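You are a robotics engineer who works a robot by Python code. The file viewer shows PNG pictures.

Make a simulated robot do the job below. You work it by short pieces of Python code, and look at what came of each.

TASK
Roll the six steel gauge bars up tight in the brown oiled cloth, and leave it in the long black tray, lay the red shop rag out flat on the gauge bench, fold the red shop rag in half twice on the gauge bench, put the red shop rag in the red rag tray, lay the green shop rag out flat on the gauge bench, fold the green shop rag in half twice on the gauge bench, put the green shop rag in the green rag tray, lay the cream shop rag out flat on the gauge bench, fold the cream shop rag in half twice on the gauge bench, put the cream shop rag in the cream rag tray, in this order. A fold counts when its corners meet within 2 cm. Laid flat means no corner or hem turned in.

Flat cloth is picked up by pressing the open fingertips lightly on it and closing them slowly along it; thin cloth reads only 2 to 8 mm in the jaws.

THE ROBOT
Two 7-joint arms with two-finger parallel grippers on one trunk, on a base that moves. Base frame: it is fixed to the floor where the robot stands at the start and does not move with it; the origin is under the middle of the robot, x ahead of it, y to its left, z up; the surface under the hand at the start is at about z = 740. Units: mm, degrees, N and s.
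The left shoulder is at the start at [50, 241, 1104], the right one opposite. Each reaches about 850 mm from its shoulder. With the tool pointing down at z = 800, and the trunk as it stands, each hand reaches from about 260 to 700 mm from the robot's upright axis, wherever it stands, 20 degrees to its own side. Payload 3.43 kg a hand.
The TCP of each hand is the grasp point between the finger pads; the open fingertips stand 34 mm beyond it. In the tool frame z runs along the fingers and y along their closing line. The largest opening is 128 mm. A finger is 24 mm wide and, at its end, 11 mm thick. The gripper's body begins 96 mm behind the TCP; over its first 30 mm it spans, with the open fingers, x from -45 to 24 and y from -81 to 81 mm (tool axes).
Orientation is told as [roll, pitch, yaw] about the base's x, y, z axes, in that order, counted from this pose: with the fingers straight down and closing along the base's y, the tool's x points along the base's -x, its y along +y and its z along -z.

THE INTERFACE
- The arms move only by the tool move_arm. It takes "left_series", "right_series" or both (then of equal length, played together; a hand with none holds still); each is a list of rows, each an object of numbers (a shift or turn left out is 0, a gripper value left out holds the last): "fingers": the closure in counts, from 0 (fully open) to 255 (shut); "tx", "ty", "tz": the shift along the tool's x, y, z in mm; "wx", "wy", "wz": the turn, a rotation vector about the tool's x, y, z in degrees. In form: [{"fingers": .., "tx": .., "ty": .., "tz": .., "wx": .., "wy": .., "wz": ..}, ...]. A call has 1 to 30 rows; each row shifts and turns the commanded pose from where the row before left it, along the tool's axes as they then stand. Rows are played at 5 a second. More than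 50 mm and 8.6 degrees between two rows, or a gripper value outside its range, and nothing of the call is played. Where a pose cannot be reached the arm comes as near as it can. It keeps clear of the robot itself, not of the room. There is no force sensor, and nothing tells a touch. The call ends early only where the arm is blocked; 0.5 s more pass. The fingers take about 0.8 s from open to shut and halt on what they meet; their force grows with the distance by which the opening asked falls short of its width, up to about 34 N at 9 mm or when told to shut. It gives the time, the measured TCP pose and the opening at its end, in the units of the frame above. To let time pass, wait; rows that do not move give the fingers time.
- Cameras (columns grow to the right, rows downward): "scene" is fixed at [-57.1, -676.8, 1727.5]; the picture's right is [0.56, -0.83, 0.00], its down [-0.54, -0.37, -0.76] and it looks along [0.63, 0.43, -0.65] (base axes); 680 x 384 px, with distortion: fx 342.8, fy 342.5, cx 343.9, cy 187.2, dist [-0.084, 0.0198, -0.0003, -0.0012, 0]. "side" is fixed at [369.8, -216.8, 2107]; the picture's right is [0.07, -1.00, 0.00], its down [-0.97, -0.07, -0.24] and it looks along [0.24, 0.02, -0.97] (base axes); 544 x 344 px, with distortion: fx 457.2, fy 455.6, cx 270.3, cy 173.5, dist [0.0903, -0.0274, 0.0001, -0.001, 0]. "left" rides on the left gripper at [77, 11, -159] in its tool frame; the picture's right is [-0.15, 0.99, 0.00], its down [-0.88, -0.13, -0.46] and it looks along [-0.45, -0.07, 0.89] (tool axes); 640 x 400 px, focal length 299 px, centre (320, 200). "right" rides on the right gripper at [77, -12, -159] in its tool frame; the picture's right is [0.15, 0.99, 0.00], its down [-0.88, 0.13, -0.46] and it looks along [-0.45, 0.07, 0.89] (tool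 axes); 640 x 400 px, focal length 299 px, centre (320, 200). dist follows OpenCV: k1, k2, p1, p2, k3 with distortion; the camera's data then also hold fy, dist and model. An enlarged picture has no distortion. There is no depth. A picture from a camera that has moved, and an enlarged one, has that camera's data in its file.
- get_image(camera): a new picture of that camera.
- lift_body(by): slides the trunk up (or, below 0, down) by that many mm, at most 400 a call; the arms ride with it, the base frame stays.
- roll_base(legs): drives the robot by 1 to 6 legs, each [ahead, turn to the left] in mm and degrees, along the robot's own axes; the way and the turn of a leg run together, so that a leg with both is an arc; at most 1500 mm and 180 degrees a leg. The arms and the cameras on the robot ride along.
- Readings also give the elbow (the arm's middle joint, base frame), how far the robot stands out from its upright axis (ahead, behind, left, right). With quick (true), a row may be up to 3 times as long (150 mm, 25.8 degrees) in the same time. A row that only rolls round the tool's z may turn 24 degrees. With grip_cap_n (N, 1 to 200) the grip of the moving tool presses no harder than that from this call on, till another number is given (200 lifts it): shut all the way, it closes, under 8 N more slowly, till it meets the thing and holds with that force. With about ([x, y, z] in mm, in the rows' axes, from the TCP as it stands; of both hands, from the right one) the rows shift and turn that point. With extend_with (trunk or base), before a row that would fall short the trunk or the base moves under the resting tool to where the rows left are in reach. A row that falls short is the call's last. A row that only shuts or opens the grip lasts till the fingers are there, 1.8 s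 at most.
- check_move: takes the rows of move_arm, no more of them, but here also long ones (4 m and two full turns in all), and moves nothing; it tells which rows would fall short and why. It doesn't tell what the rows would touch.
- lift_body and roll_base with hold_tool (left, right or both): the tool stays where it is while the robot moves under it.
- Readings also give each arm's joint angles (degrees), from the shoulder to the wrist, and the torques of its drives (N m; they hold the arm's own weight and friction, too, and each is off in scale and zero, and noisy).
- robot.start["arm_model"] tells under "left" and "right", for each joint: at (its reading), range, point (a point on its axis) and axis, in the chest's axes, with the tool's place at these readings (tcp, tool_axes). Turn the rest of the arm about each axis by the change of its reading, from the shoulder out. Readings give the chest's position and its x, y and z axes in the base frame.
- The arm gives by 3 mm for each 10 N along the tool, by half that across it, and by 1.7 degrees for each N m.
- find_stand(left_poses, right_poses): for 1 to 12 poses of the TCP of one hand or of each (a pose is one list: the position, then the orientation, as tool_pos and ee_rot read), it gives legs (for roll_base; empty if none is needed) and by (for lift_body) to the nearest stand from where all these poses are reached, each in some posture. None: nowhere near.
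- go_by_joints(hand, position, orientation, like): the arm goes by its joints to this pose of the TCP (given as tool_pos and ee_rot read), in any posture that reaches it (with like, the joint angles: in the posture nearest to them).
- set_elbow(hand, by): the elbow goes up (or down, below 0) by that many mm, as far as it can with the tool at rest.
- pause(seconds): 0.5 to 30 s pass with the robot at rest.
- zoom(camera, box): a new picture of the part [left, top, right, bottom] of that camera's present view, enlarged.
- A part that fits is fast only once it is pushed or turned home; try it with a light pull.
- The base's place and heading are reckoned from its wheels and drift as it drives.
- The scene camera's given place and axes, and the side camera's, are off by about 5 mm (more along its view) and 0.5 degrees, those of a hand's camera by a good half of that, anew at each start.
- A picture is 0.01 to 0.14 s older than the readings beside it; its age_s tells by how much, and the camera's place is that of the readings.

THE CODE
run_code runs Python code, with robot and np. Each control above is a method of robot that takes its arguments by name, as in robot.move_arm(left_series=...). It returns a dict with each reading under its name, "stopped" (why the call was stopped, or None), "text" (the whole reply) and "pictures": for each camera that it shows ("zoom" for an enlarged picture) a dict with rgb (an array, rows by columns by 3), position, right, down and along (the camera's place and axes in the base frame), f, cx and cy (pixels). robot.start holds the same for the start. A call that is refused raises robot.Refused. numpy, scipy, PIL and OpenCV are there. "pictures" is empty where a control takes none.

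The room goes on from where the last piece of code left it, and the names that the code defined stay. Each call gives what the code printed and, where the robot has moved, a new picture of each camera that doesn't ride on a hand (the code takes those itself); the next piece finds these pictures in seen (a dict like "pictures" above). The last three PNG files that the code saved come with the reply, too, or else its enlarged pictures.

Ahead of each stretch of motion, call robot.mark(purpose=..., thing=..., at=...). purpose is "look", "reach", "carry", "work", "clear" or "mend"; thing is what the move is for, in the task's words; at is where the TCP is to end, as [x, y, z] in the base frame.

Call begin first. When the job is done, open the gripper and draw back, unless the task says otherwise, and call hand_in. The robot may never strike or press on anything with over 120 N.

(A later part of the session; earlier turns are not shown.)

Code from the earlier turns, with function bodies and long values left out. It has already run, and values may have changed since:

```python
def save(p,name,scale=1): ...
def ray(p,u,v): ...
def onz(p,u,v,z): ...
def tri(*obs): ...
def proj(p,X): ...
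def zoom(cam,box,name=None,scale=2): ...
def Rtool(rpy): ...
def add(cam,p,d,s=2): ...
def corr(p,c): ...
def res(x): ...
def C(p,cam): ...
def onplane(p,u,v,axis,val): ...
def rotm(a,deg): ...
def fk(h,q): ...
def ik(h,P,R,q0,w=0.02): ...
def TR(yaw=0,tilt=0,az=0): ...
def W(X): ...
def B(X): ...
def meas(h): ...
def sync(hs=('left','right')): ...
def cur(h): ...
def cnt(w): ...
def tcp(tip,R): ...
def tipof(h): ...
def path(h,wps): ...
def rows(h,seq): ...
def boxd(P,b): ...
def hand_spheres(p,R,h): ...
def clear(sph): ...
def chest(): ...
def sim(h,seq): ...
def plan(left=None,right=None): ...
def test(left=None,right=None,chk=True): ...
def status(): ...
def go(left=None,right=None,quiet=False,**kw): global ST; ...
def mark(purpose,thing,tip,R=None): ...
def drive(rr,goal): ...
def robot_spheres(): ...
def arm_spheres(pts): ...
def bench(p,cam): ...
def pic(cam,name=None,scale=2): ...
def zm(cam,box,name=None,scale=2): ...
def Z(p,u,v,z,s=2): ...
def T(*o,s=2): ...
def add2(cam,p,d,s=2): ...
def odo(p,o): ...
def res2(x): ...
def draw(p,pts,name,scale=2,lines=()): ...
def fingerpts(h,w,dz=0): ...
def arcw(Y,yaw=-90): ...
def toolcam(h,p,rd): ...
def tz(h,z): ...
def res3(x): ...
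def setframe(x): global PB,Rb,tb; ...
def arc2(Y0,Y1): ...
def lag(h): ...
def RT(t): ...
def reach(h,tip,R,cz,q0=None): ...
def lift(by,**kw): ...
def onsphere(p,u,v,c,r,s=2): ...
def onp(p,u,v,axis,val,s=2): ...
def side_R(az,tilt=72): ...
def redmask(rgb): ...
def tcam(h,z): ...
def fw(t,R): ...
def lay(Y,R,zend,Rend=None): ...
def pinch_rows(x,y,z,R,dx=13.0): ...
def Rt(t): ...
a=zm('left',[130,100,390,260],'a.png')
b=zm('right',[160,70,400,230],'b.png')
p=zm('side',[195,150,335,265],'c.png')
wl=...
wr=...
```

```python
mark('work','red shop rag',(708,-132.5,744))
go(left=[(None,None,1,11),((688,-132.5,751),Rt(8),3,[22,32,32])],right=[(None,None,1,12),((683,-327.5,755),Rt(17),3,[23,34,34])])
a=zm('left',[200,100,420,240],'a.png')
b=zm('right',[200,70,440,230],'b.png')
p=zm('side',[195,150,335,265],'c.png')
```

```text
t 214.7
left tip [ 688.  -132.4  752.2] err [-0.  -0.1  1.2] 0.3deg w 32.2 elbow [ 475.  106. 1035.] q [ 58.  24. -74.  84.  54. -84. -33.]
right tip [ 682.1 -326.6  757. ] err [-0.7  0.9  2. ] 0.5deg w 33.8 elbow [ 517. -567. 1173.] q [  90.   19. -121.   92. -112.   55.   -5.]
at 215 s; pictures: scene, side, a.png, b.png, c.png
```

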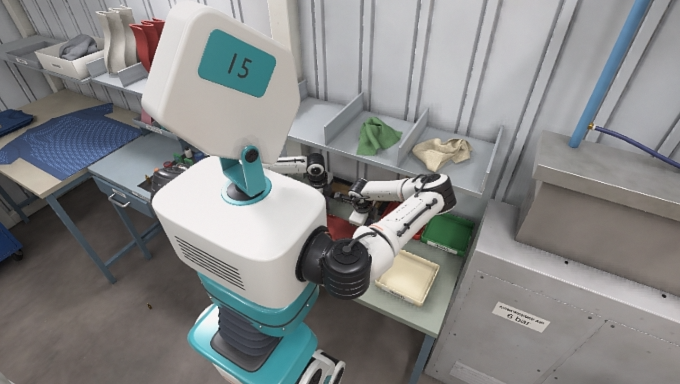

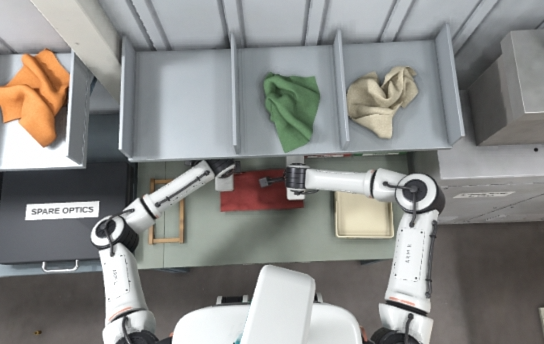

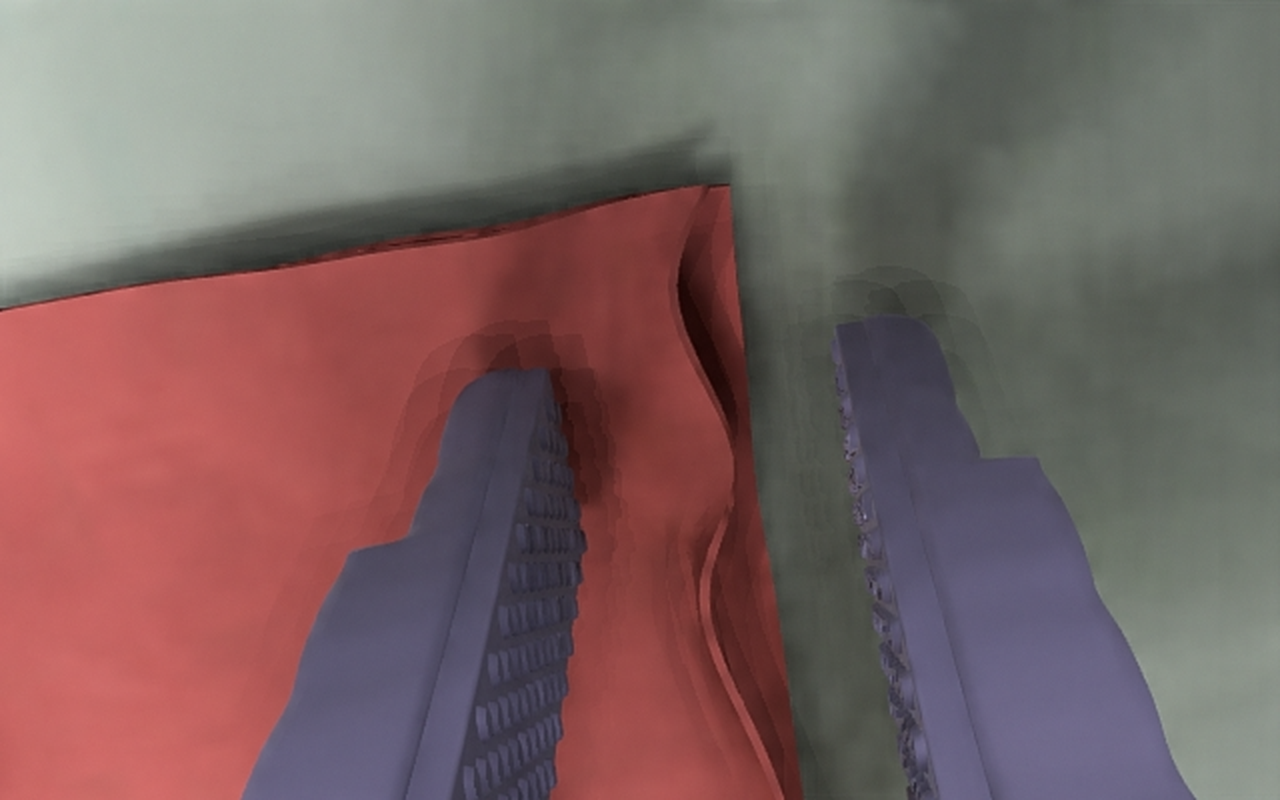

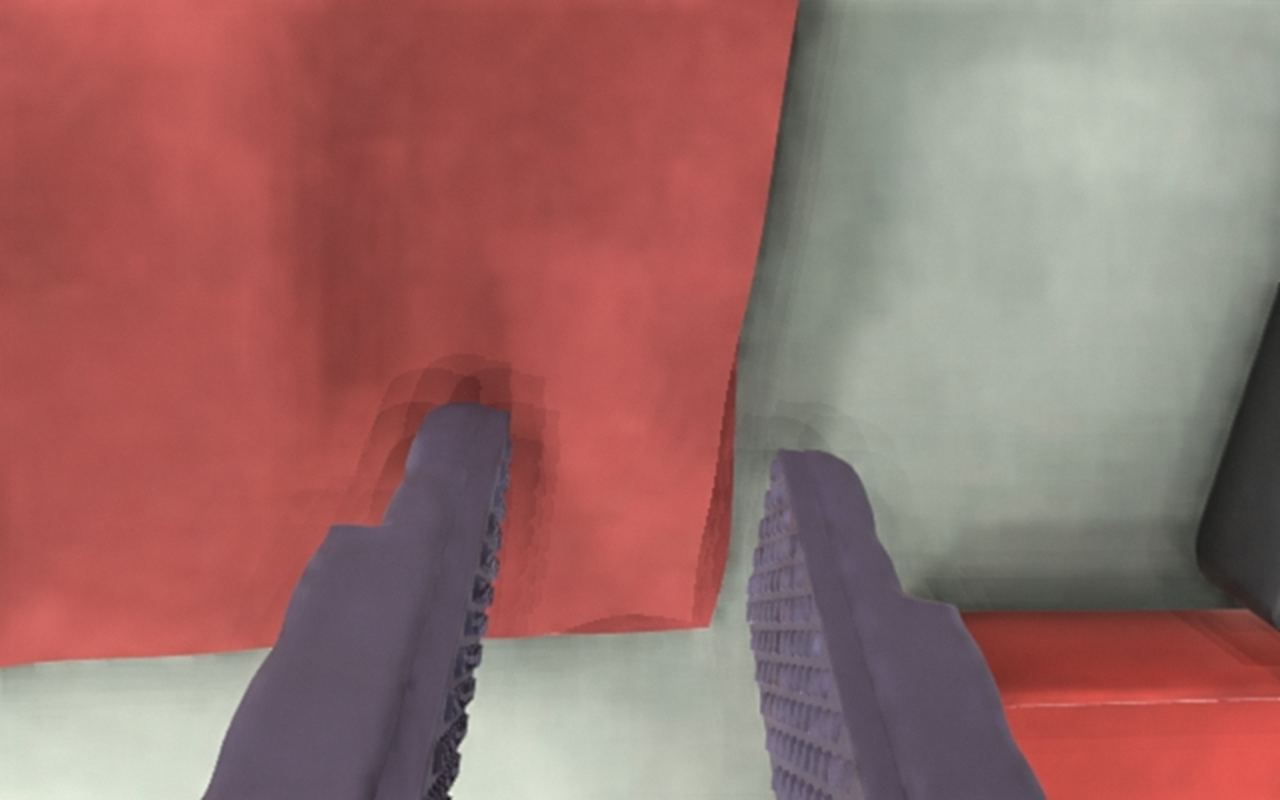

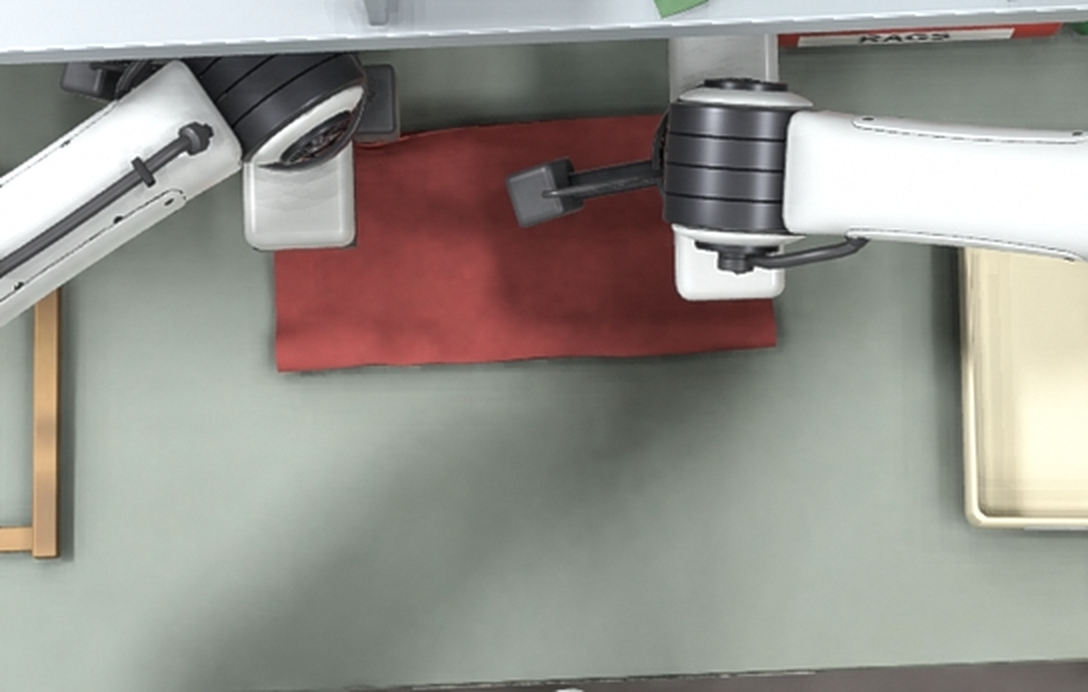

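```python
def R2(lean,f): # closing along Y; lean>0: fingers point to -Y ; f forward tilt
    return fw(f,TR(0,abs(lean),-90 if lean>0 else 90))
print('corners L',Z(a,708,186,746),Z(a,731,186,744),'R',Z(b,692,625,744),Z(b,711,625,742))
print([Z(p,*uv,746) for uv in [(277,370),(420,366),(550,357),(660,354),(775,346),(275,260)]])
wl=[((672,-128,775),Rt(10),2),((590,-60,815),Rt(10),4),((500,55,880),Rt(10),6,40)]
wr=[((672,-325,772),Rt(17),2),((640,-270,790),fw(12,TR(-60,0,0)),5),((632,-160,785),fw(9,TR(-10,3,-90)),7),((634,-116,764),R2(5,6),3,36)]
for k,v in (('l',wl),('r',wr)): print(k,sum(w[2] for w in v))
test(left=wl,right=wr)
```

```text
corners L [ 694.  -106.2  746. ] [ 697.  -107.2  744. ] R [ 698.7 -350.9  744. ] [ 702.7 -352.   742. ]
[array([ 572.8, -105.5,  746. ]), array([ 572.1, -177.8,  746. ]), array([ 574.2, -243.7,  746. ]), array([ 573.7, -299.4,  746. ]), array([ 575.6, -357.8,  746. ]), array([ 629.6, -105. ,  746. ])]
l 12
r 17
 sim left ik err 0.0 clearance (18, 'shelf', 29, 2) q end [ 55.  81. -63. 141.  72. -84. -30.] j4 88.0 141.0 |j6| 91.0 |j7| 31.0
 sim right ik err 0.0 clearance (21, 'shelf', 27, 8) q end [  83.  -22. -116.   50.  -88.   71. -106.] j4 50.0 98.0 |j6| 71.0 |j7| 106.0
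  left 17 rows, max step 33.1 mm 1.0 deg
  right 17 rows, max step 19.6 mm 7.2 deg
  hand-hand gap (48, 1)
   right hand would fall short: row 16, 17 (row 16: the arm would meet the robot's body; short by 5.0 mm and 1.0 degrees; no clear posture reaches the last pose from here; it does with the base 100.0 mm ahead and 0.0 to the left; it does with the tool turned by [30.0, 3.0, 3.0] degrees about the base axes; with extend_with the robot looks for a place from which the rows are in reach)
at 215 s; pictures: scene, side
```

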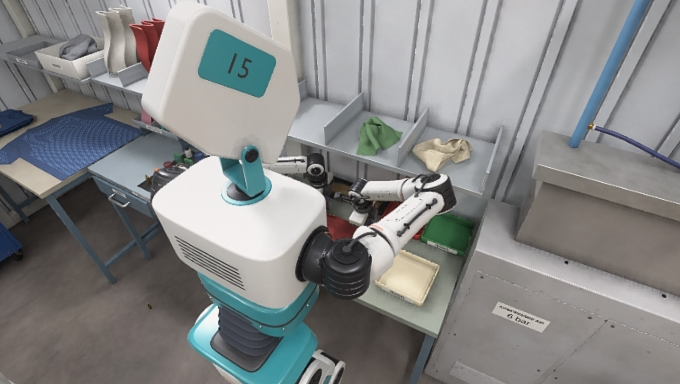

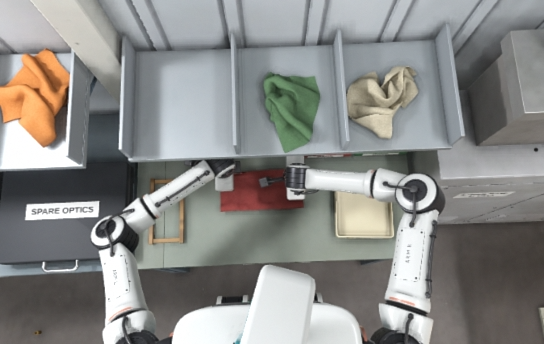

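```python
XF=634
wl=[((676,-130,768),fw(8,TR(-80,0,0)),2),((650,-120,772),fw(6,TR(-30,3,-90)),7,36),((XF,-116,762),R2(4.5,4),4)]
wr=[((672,-332,772),Rt(17),2),((630,-420,800),fw(15,TR(-45,0,0)),6),((600,-480,805),R2(0,14),6,40)]
fold=[((XF,-116,741),R2(4.5,4),3),((XF,-132,741),R2(8,4),3),((XF,-150,775),R2(8,8),3),((XF,-190,815),R2(10,12),3),((XF,-230,828),R2(12,12),3),((XF,-270,795),R2(12,10),3),((XF,-305,762),R2(10,6),3),((XF,-316,753),R2(10,4),2)]
test(left=wl,right=wr)
test(left=wl+fold,right=wr,chk=False)
```

```text
sim left ik err 0.0 clearance (24, 'shelf', 29, 4) q end [ 43.  28. -55.  97.  50. -94.  52.] j4 87.0 97.0 |j6| 94.0 |j7| 52.0
 sim right ik err 0.0 clearance (26, 'shelf', 26, 0) q end [ 114.   42. -145.  120. -112.   45.  -98.] j4 95.0 120.0 |j6| 57.0 |j7| 98.0
  left 14 rows, max step 10.8 mm 7.6 deg
  right 14 rows, max step 20.4 mm 7.5 deg
  hand-hand gap (56, 0)
   every row is in reach
 sim left ik err 0.0 clearance (17, 'shelf', 8, 27) q end [ 48.   0. -62.  76.  43. -89.  60.] j4 76.0 106.0 |j6| 96.0 |j7| 63.0
 sim right ik err 0.0 clearance (26, 'shelf', 26, 0) q end [ 114.   42. -145.  120. -112.   45.  -98.] j4 95.0 120.0 |j6| 57.0 |j7| 98.0
  left 36 rows, max step 20.5 mm 7.6 deg
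  right 36 rows, max step 20.4 mm 7.5 deg
  hand-hand gap (47, 35)
at 215 s; pictures: scene, side
```

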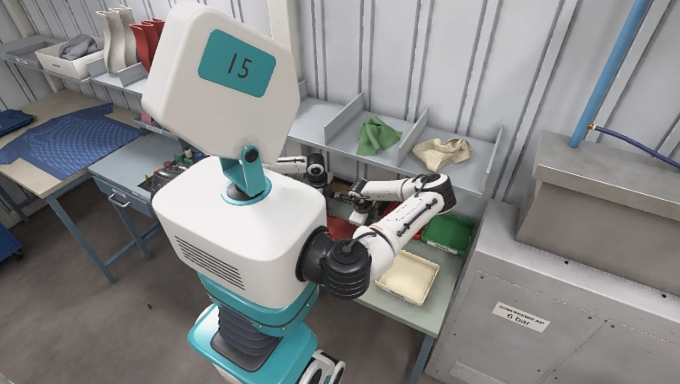

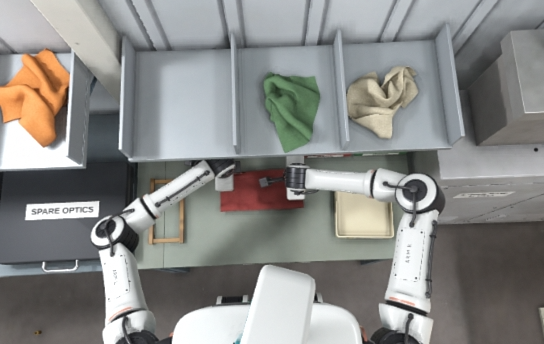

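```python
mark('reach','red shop rag',(XF,-116,741))
go(left=wl,right=wr)
a=pic('left','a.png')
b=pic('right','b.png')
p=zm('side',[195,150,335,265],'c.png')
```

```text
t 218.0
left tip [ 635.2 -116.   764.4] err [ 1.3 -0.2  2.4] 0.4deg w 36.0 elbow [429. 135. 994.] q [ 45.  29. -57.  97.  52. -94.  53.]
right tip [ 598.7 -478.5  806. ] err [-1.2  1.6  1.1] 0.2deg w 39.9 elbow [ 416. -721. 1203.] q [  98.   53. -123.  120. -115.   60. -105.]
at 218 s; pictures: scene, side, a.png, b.png, c.png
```

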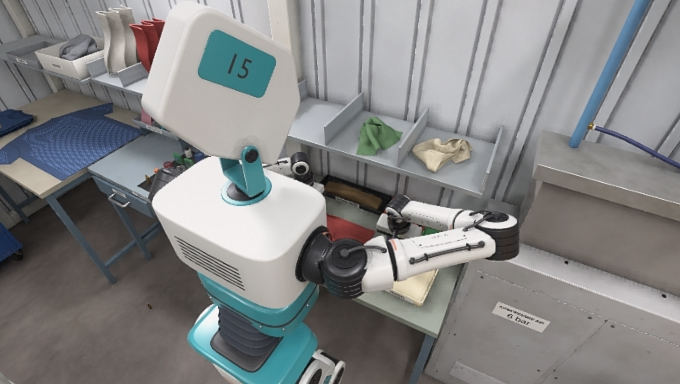

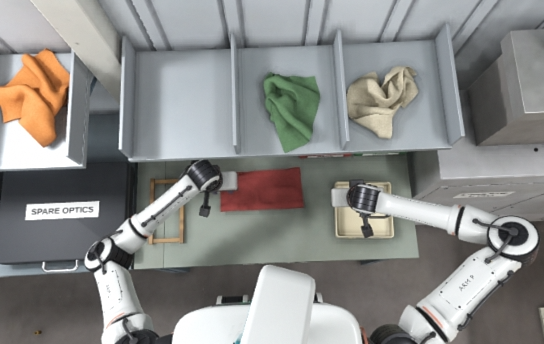

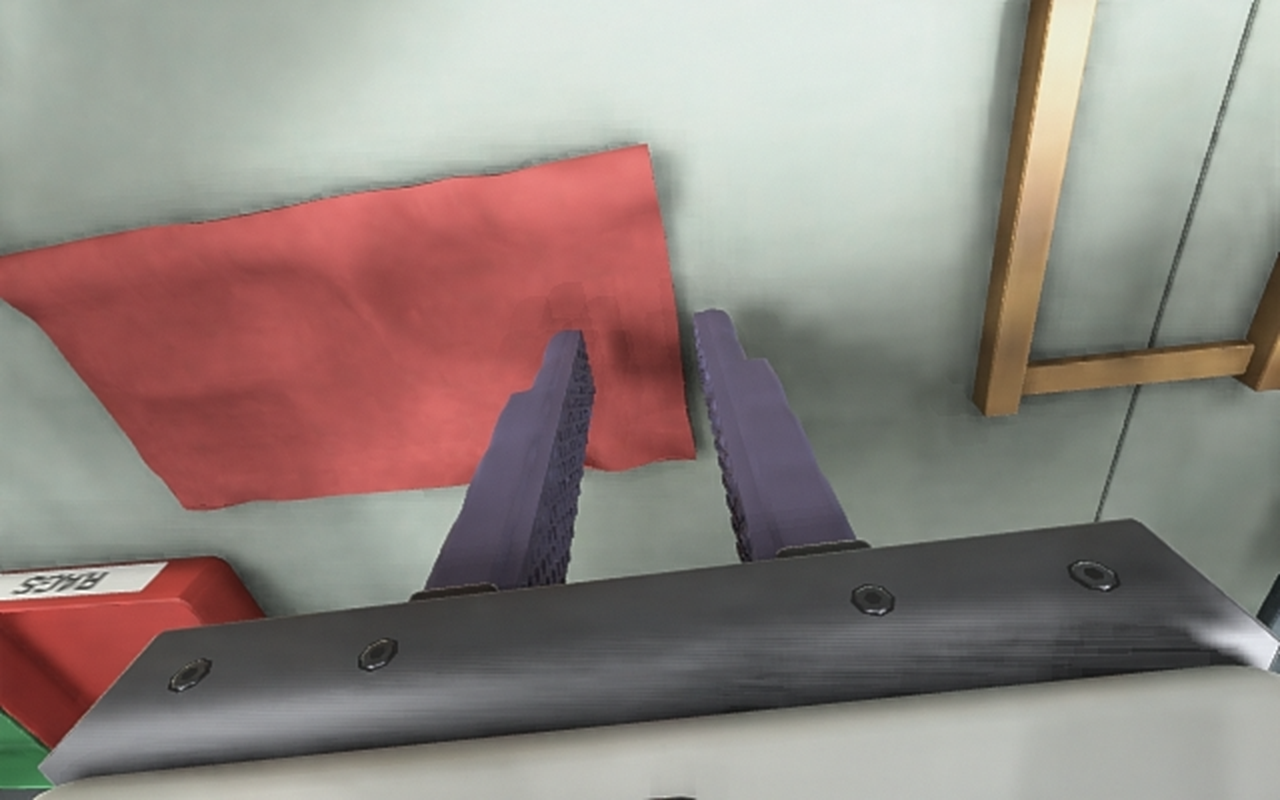

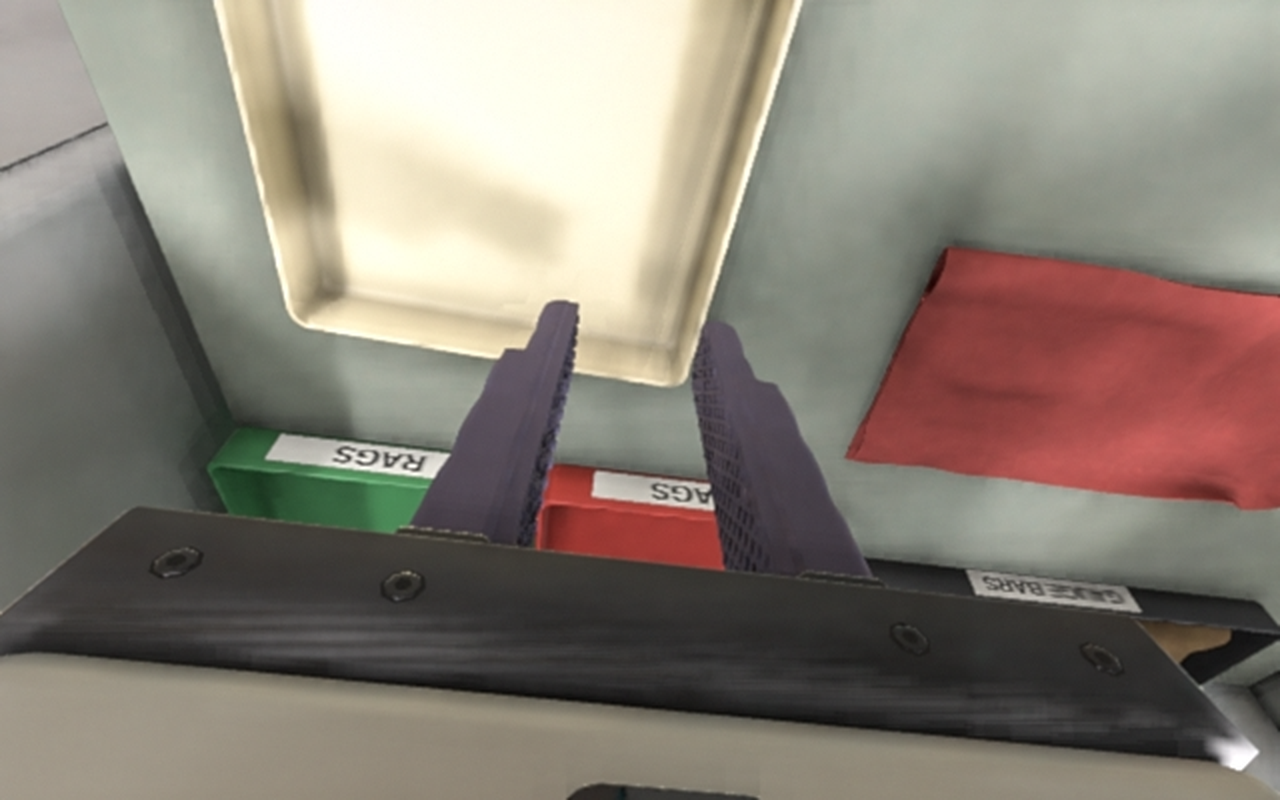

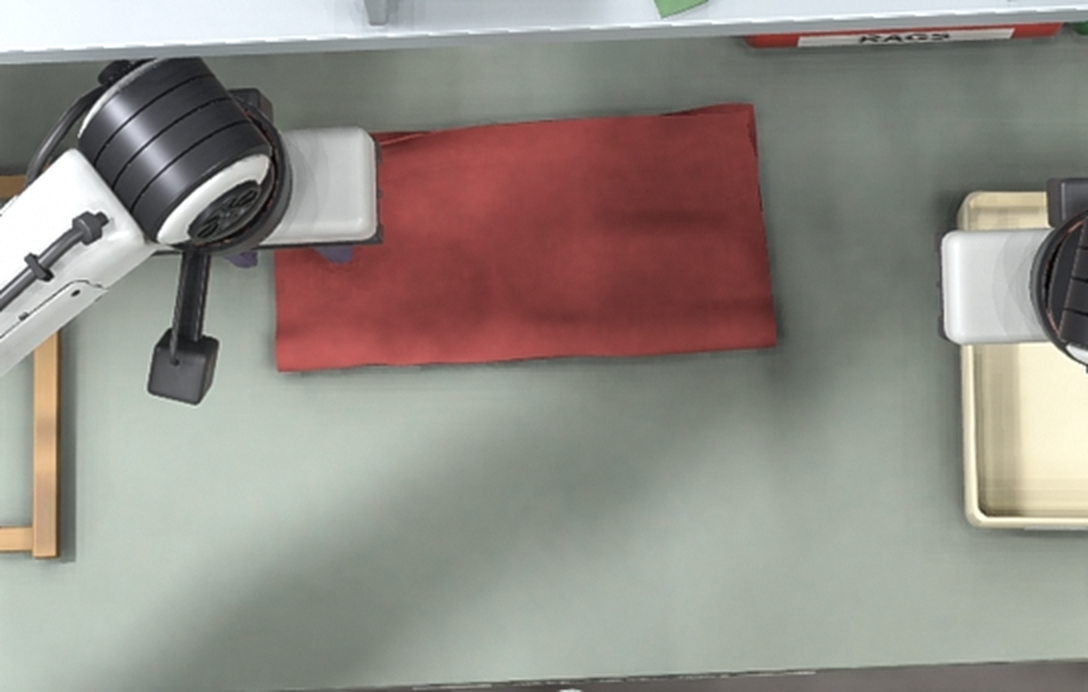

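```python
print('L edge',[Z(a,*uv,744) for uv in [(647,144),(665,240),(678,330),(688,400),(696,459)]])
print('tri near-left',T((a,647,144),(p,277,370)))
print('R edge',T((b,947,249),(p,775,346)),T((b,846,457),(p,752,103)),Z(b,858,455,744),Z(b,900,345,742))
print('side L',[Z(p,*uv,744) for uv in [(275,260),(276,320)]])
z1=zm('right',[410,110,500,240],'b.png')
```

```text
L edge [array([ 572.8, -105.4,  744. ]), array([ 603.8, -103.8,  744. ]), array([ 637.8, -103.6,  744. ]), array([ 668.4, -103.4,  744. ]), array([ 697.8, -103.3,  744. ])]
tri near-left (array([ 572.8, -105.3,  745. ]), array([0.2, 0.2]))
R edge (array([ 575.5, -357.7,  745.4]), array([0.2, 0.2])) (array([ 703.6, -352.1,  740.7]), array([1.4, 1.4])) [ 696.6 -347.5  744. ] [ 625.5 -354.5  742. ]
side L [array([ 630. , -104.8,  744. ]), array([ 598.8, -105. ,  744. ])]
at 218 s; pictures: b.png
```

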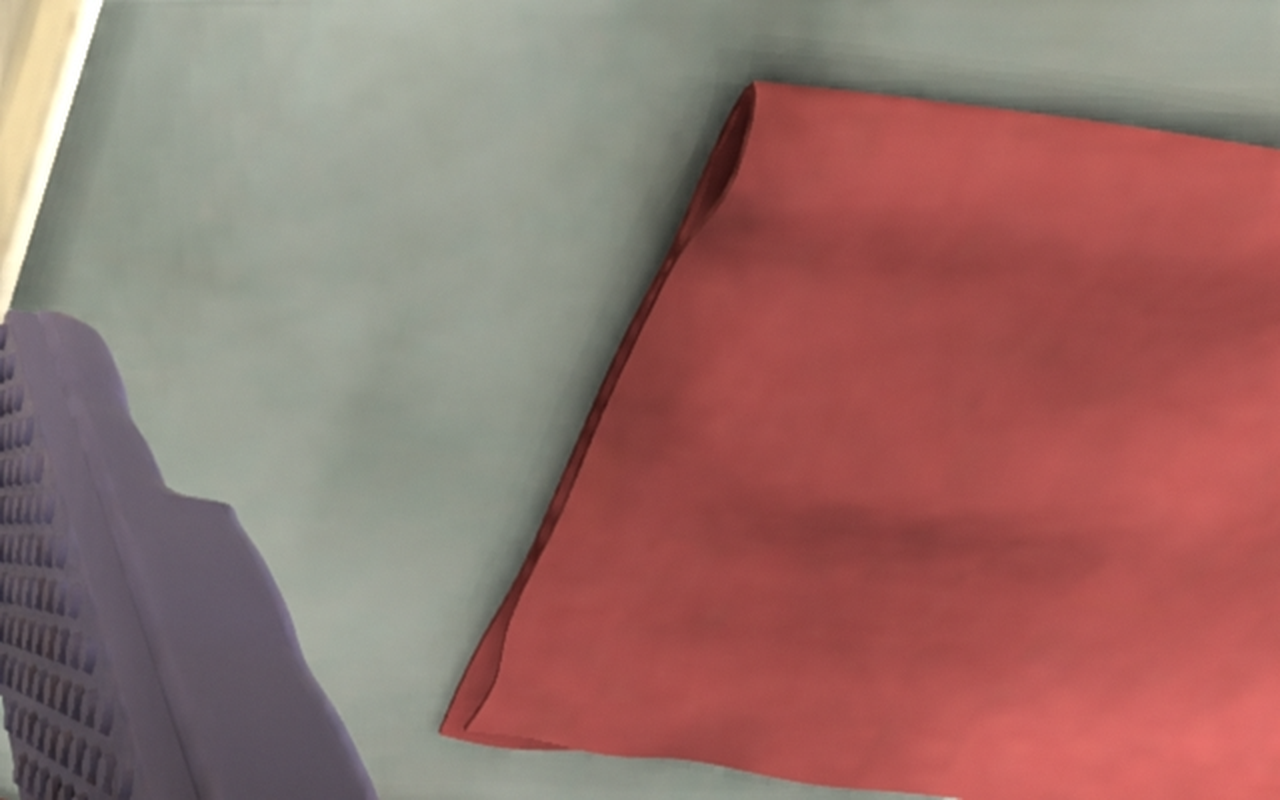

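```python
XF=635
wl=[((XF,-117,750),R2(4.5,2),2,40),((XF,-117,738.5),R2(4.5,2),3),(None,None,1),((XF,-135,738.8),R2(7,2),8,[35,30,25,20,15,10,5,0]),(None,None,2)]
test(left=wl,chk=False)
go(left=wl)
a=zm('left',[230,50,410,230],'a.png')
z1=zm('right',[460,100,640,280],'b.png')
```

```text
sim left ik err 0.0 clearance (39, 'shelf', 8, 0) q end [ 43.  26. -57.  91.  52. -90.  51.] j4 91.0 95.0 |j6| 93.0 |j7| 52.0
  left 16 rows, max step 6.5 mm 1.0 deg
  hand-hand gap (208, 12)
t 221.2
left tip [ 636.5 -133.7  741.9] err [1.5 1.1 3.1] 0.3deg w 5.6 elbow [431. 119. 986.] q [ 44.  26. -57.  91.  52. -91.  51.]
right tip [ 598.6 -478.3  806.4] err [-1.3  1.7  1.5] 0.4deg w 39.9 elbow [ 416. -721. 1203.] q [  98.   53. -123.  120. -115.   60. -105.]
at 221 s; pictures: scene, side, a.png, b.png
```

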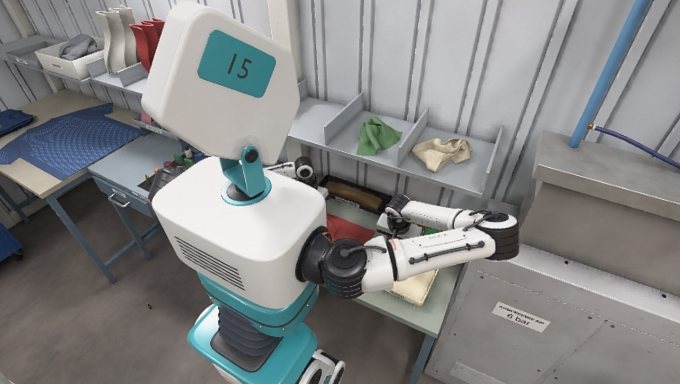

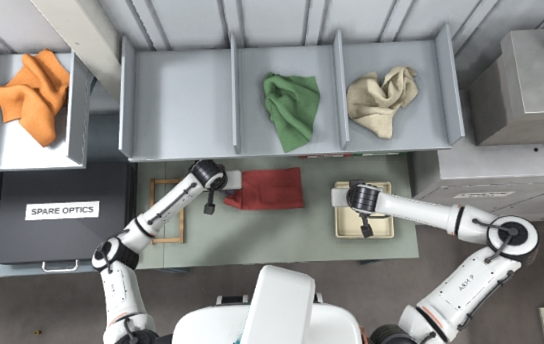

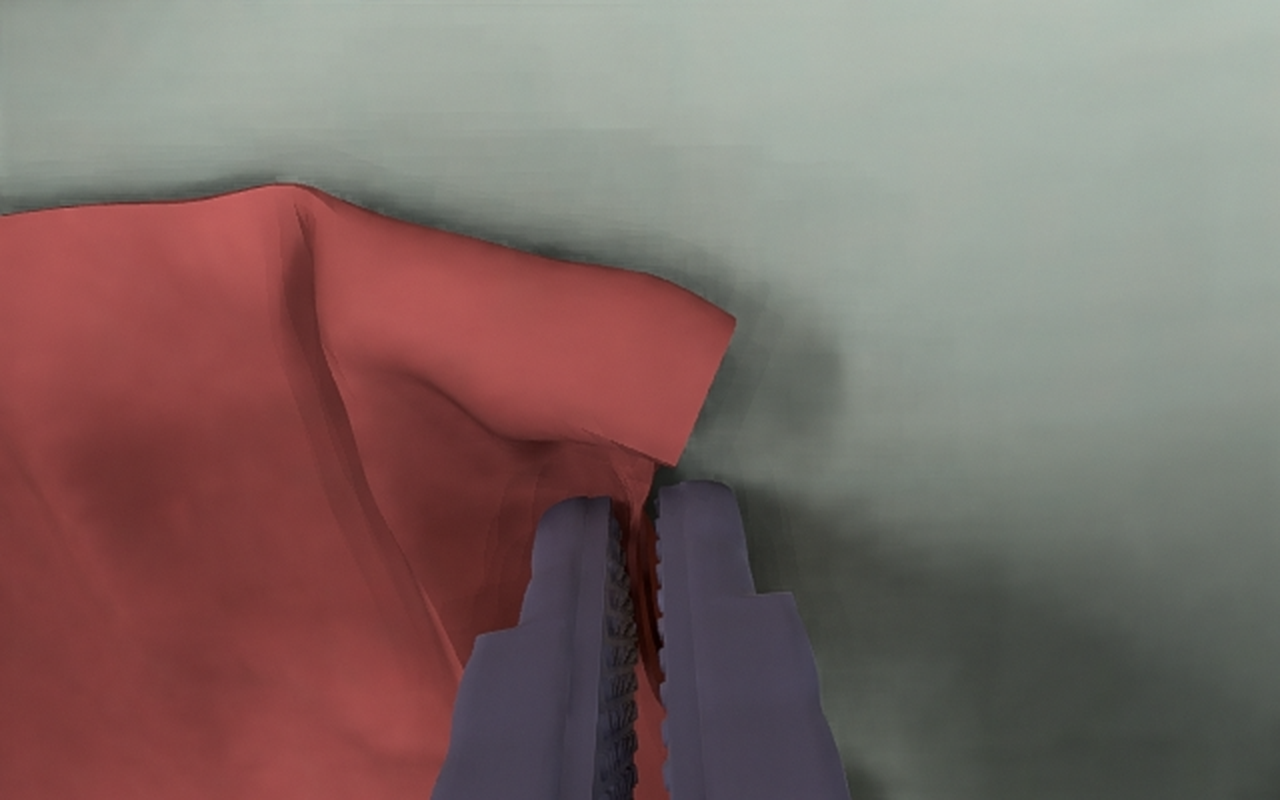

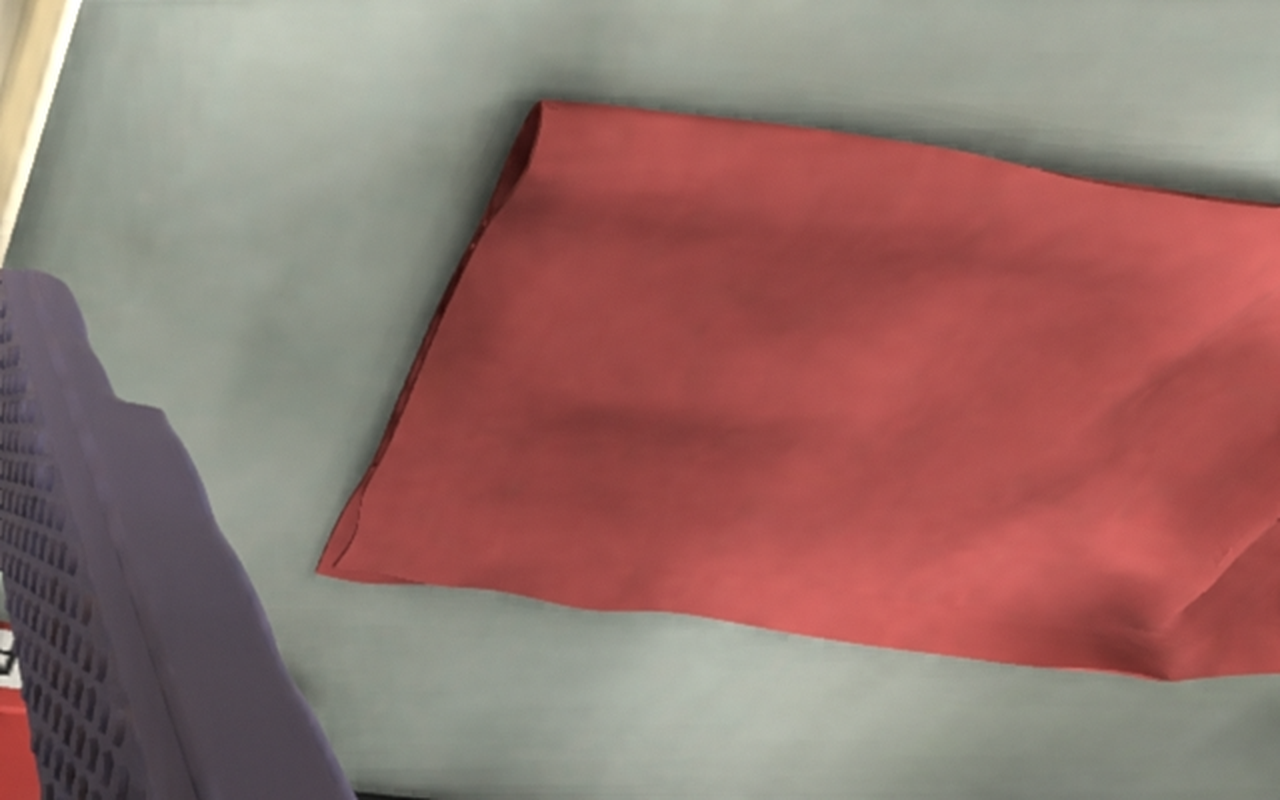

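```python
a=zm('left',[280,135,360,235],'a.png')
a1=pic('left','b.png')
p=zm('side',[205,155,285,220],'c.png')
```

```text
at 221 s; pictures: a.png, b.png, c.png
```

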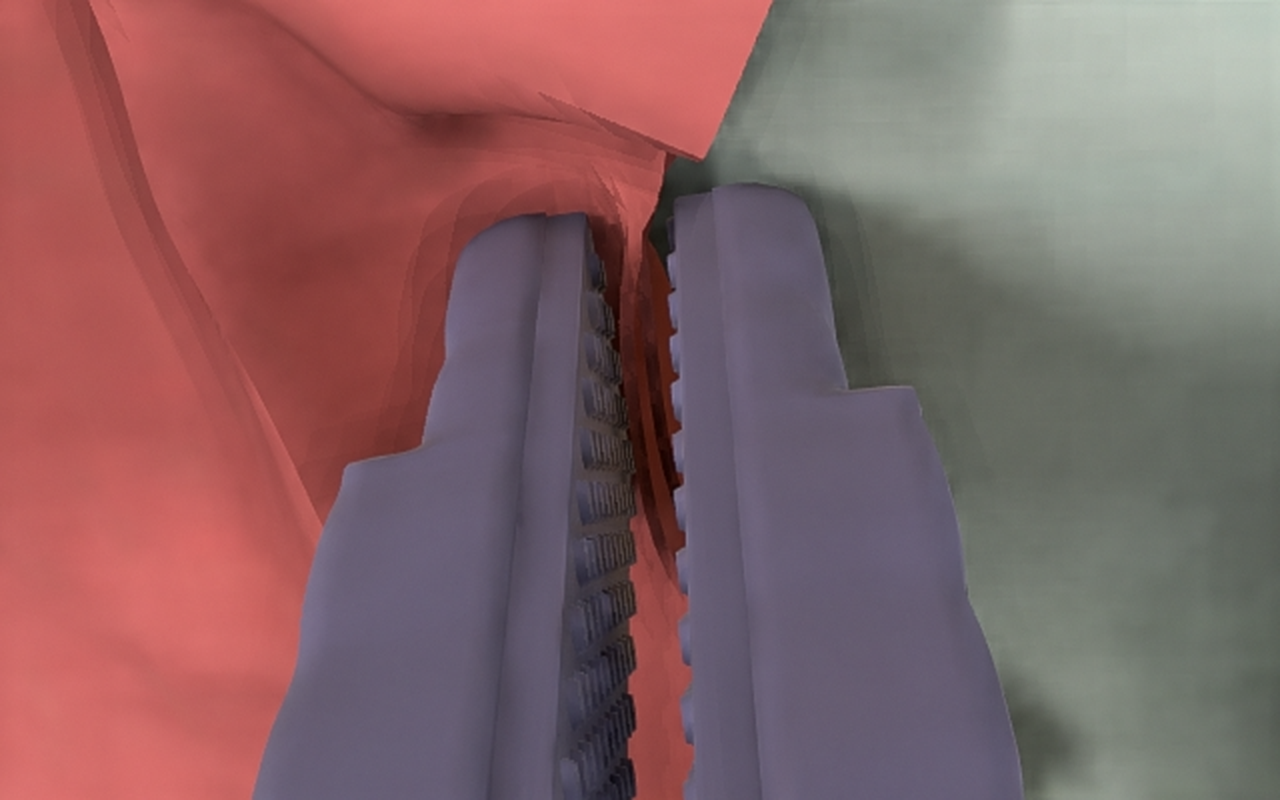

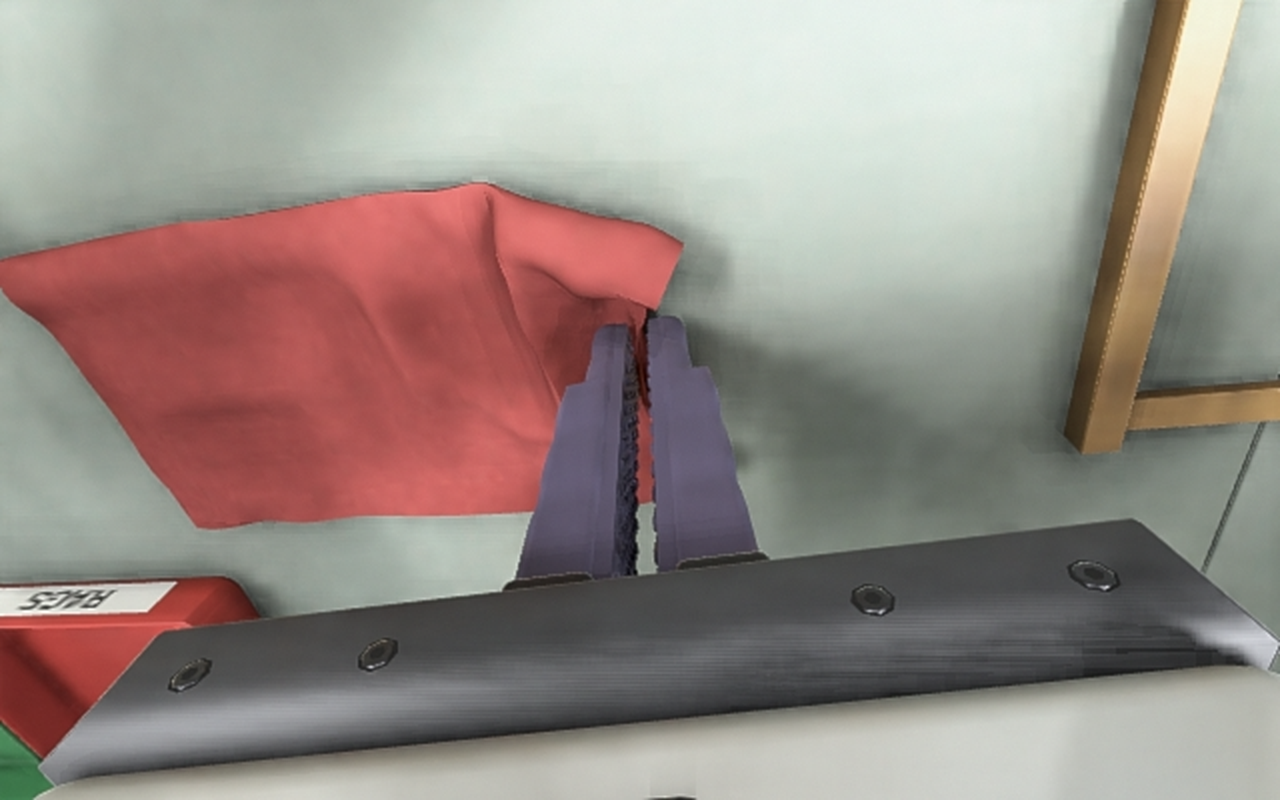

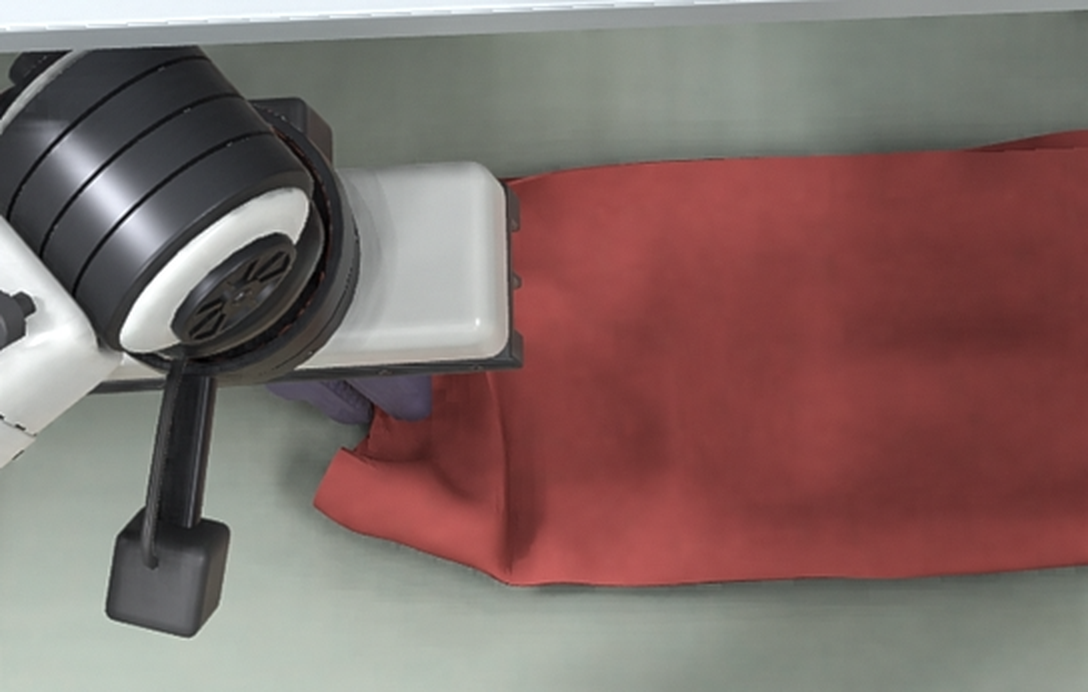

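```python
mark('work','red shop rag',(XF,-316,753))
go(left=[((XF,-135,745),R2(7,2),3),((XF,-138,760),R2(7,4),2)])
a=zm('left',[230,70,410,270],'a.png')
a1=zm('left',[280,135,360,235],'b.png')
p=zm('side',[205,155,285,220],'c.png')
```

```text
t 222.5
left tip [ 635.1 -139.1  761.2] err [ 0.1 -1.2  1.2] 0.3deg w 2.8 elbow [428. 124. 990.] q [ 44.  27. -57.  96.  51. -92.  53.]
right tip [ 598.8 -478.4  806.3] err [-1.1  1.6  1.4] 0.4deg w 39.9 elbow [ 416. -721. 1203.] q [  98.   53. -123.  120. -115.   60. -105.]
at 223 s; pictures: scene, side, a.png, b.png, c.png
```

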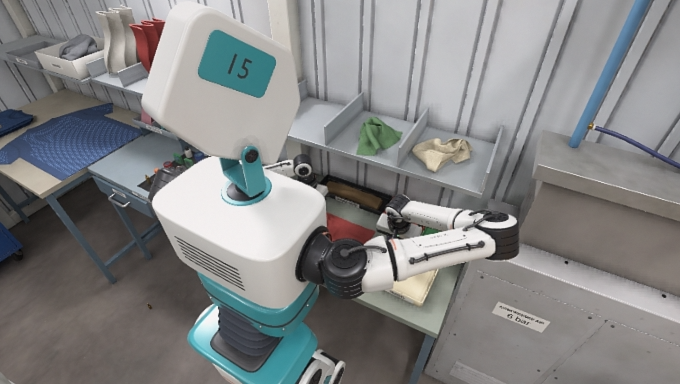

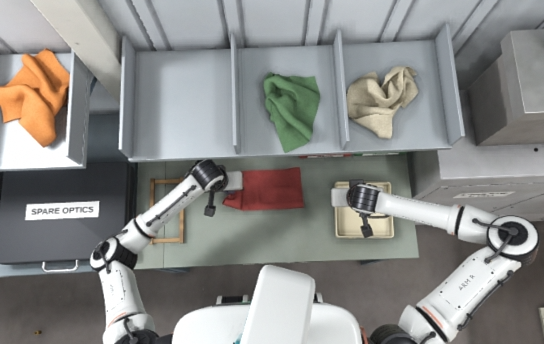

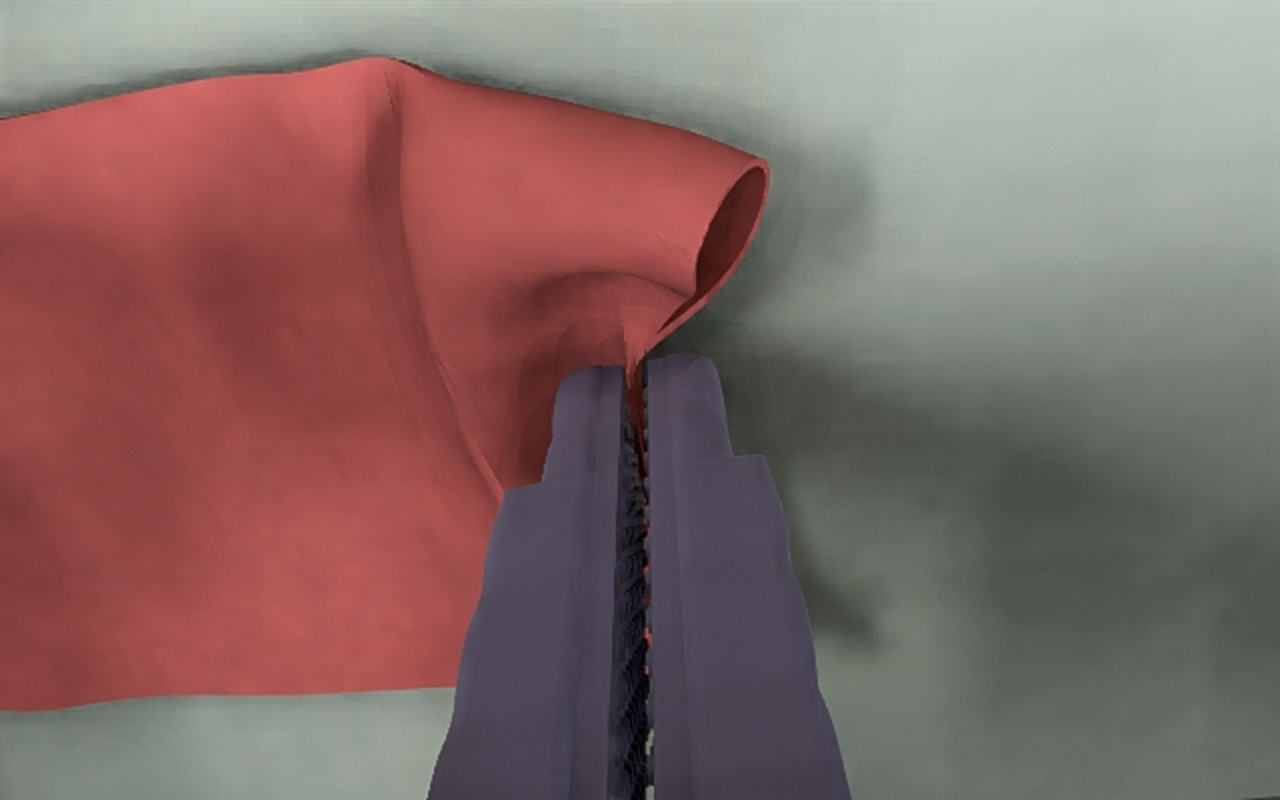

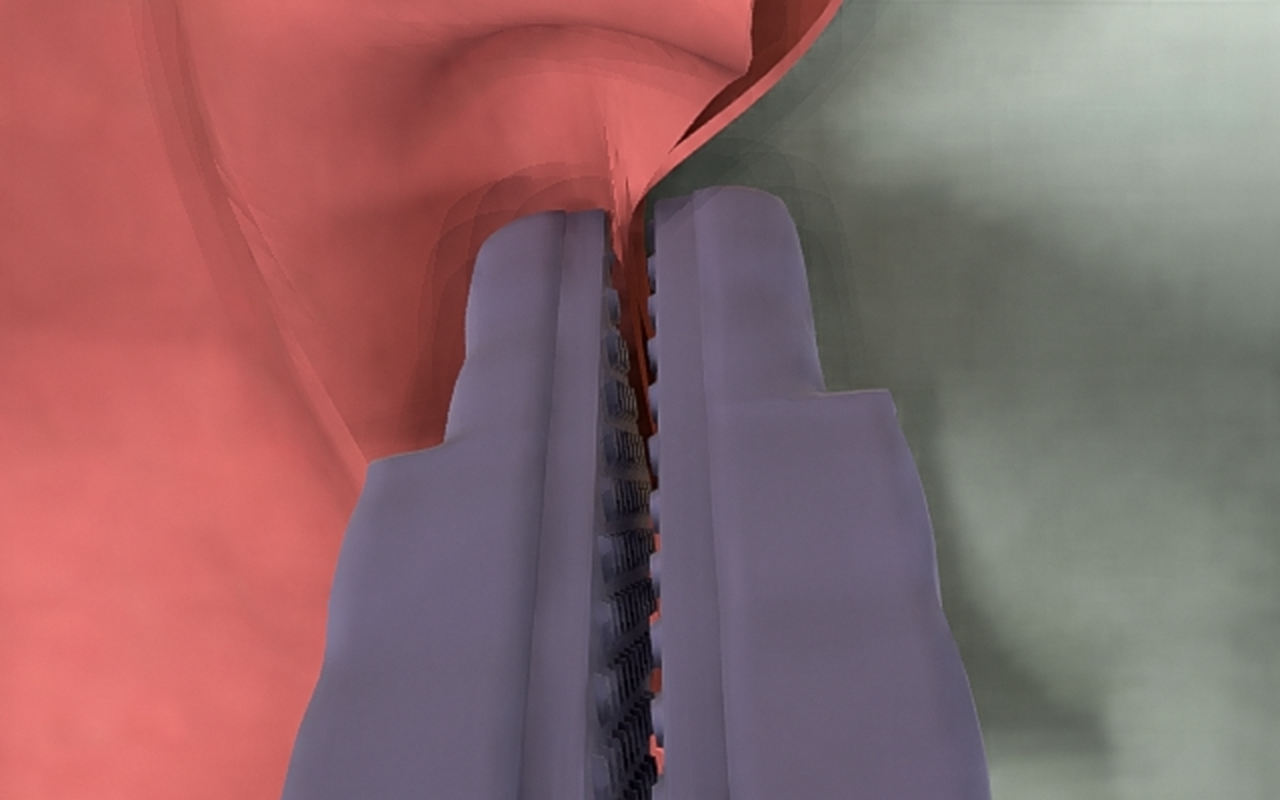

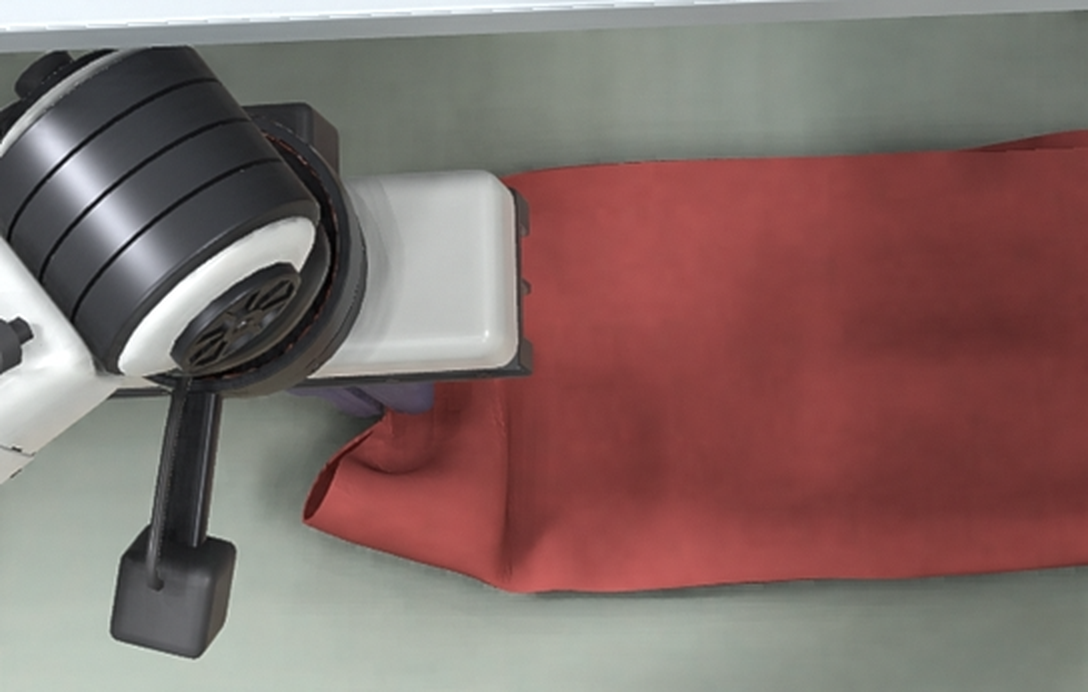

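```python
wl=[((XF,-150,788),R2(8,9),2),((XF,-182,824),R2(10,13),3),((XF,-226,836),R2(12,14),3)]
test(left=wl,chk=False)
go(left=wl)
a=pic('left','a.png')
b=zm('right',[400,60,640,280],'b.png')
p=zm('side',[195,150,335,265],'c.png')
```

```text
sim left ik err 0.0 clearance (20, 'shelf', 8, 3) q end [ 48.  19. -57. 105.  45. -95.  64.] j4 99.0 107.0 |j6| 96.0 |j7| 64.0
  left 8 rows, max step 17.6 mm 2.5 deg
  hand-hand gap (124, 7)
t 224.6
left tip [ 636.1 -225.8  837.7] err [1.  0.  1.7] 0.4deg w 2.6 elbow [454.  88. 992.] q [ 48.  19. -58. 106.  46. -96.  64.]
right tip [ 598.9 -478.4  806.1] err [-1.   1.6  1.2] 0.4deg w 39.9 elbow [ 415. -719. 1199.] q [  98.   53. -123.  120. -115.   60. -105.]
at 226 s; pictures: scene, side, a.png, b.png, c.png
```

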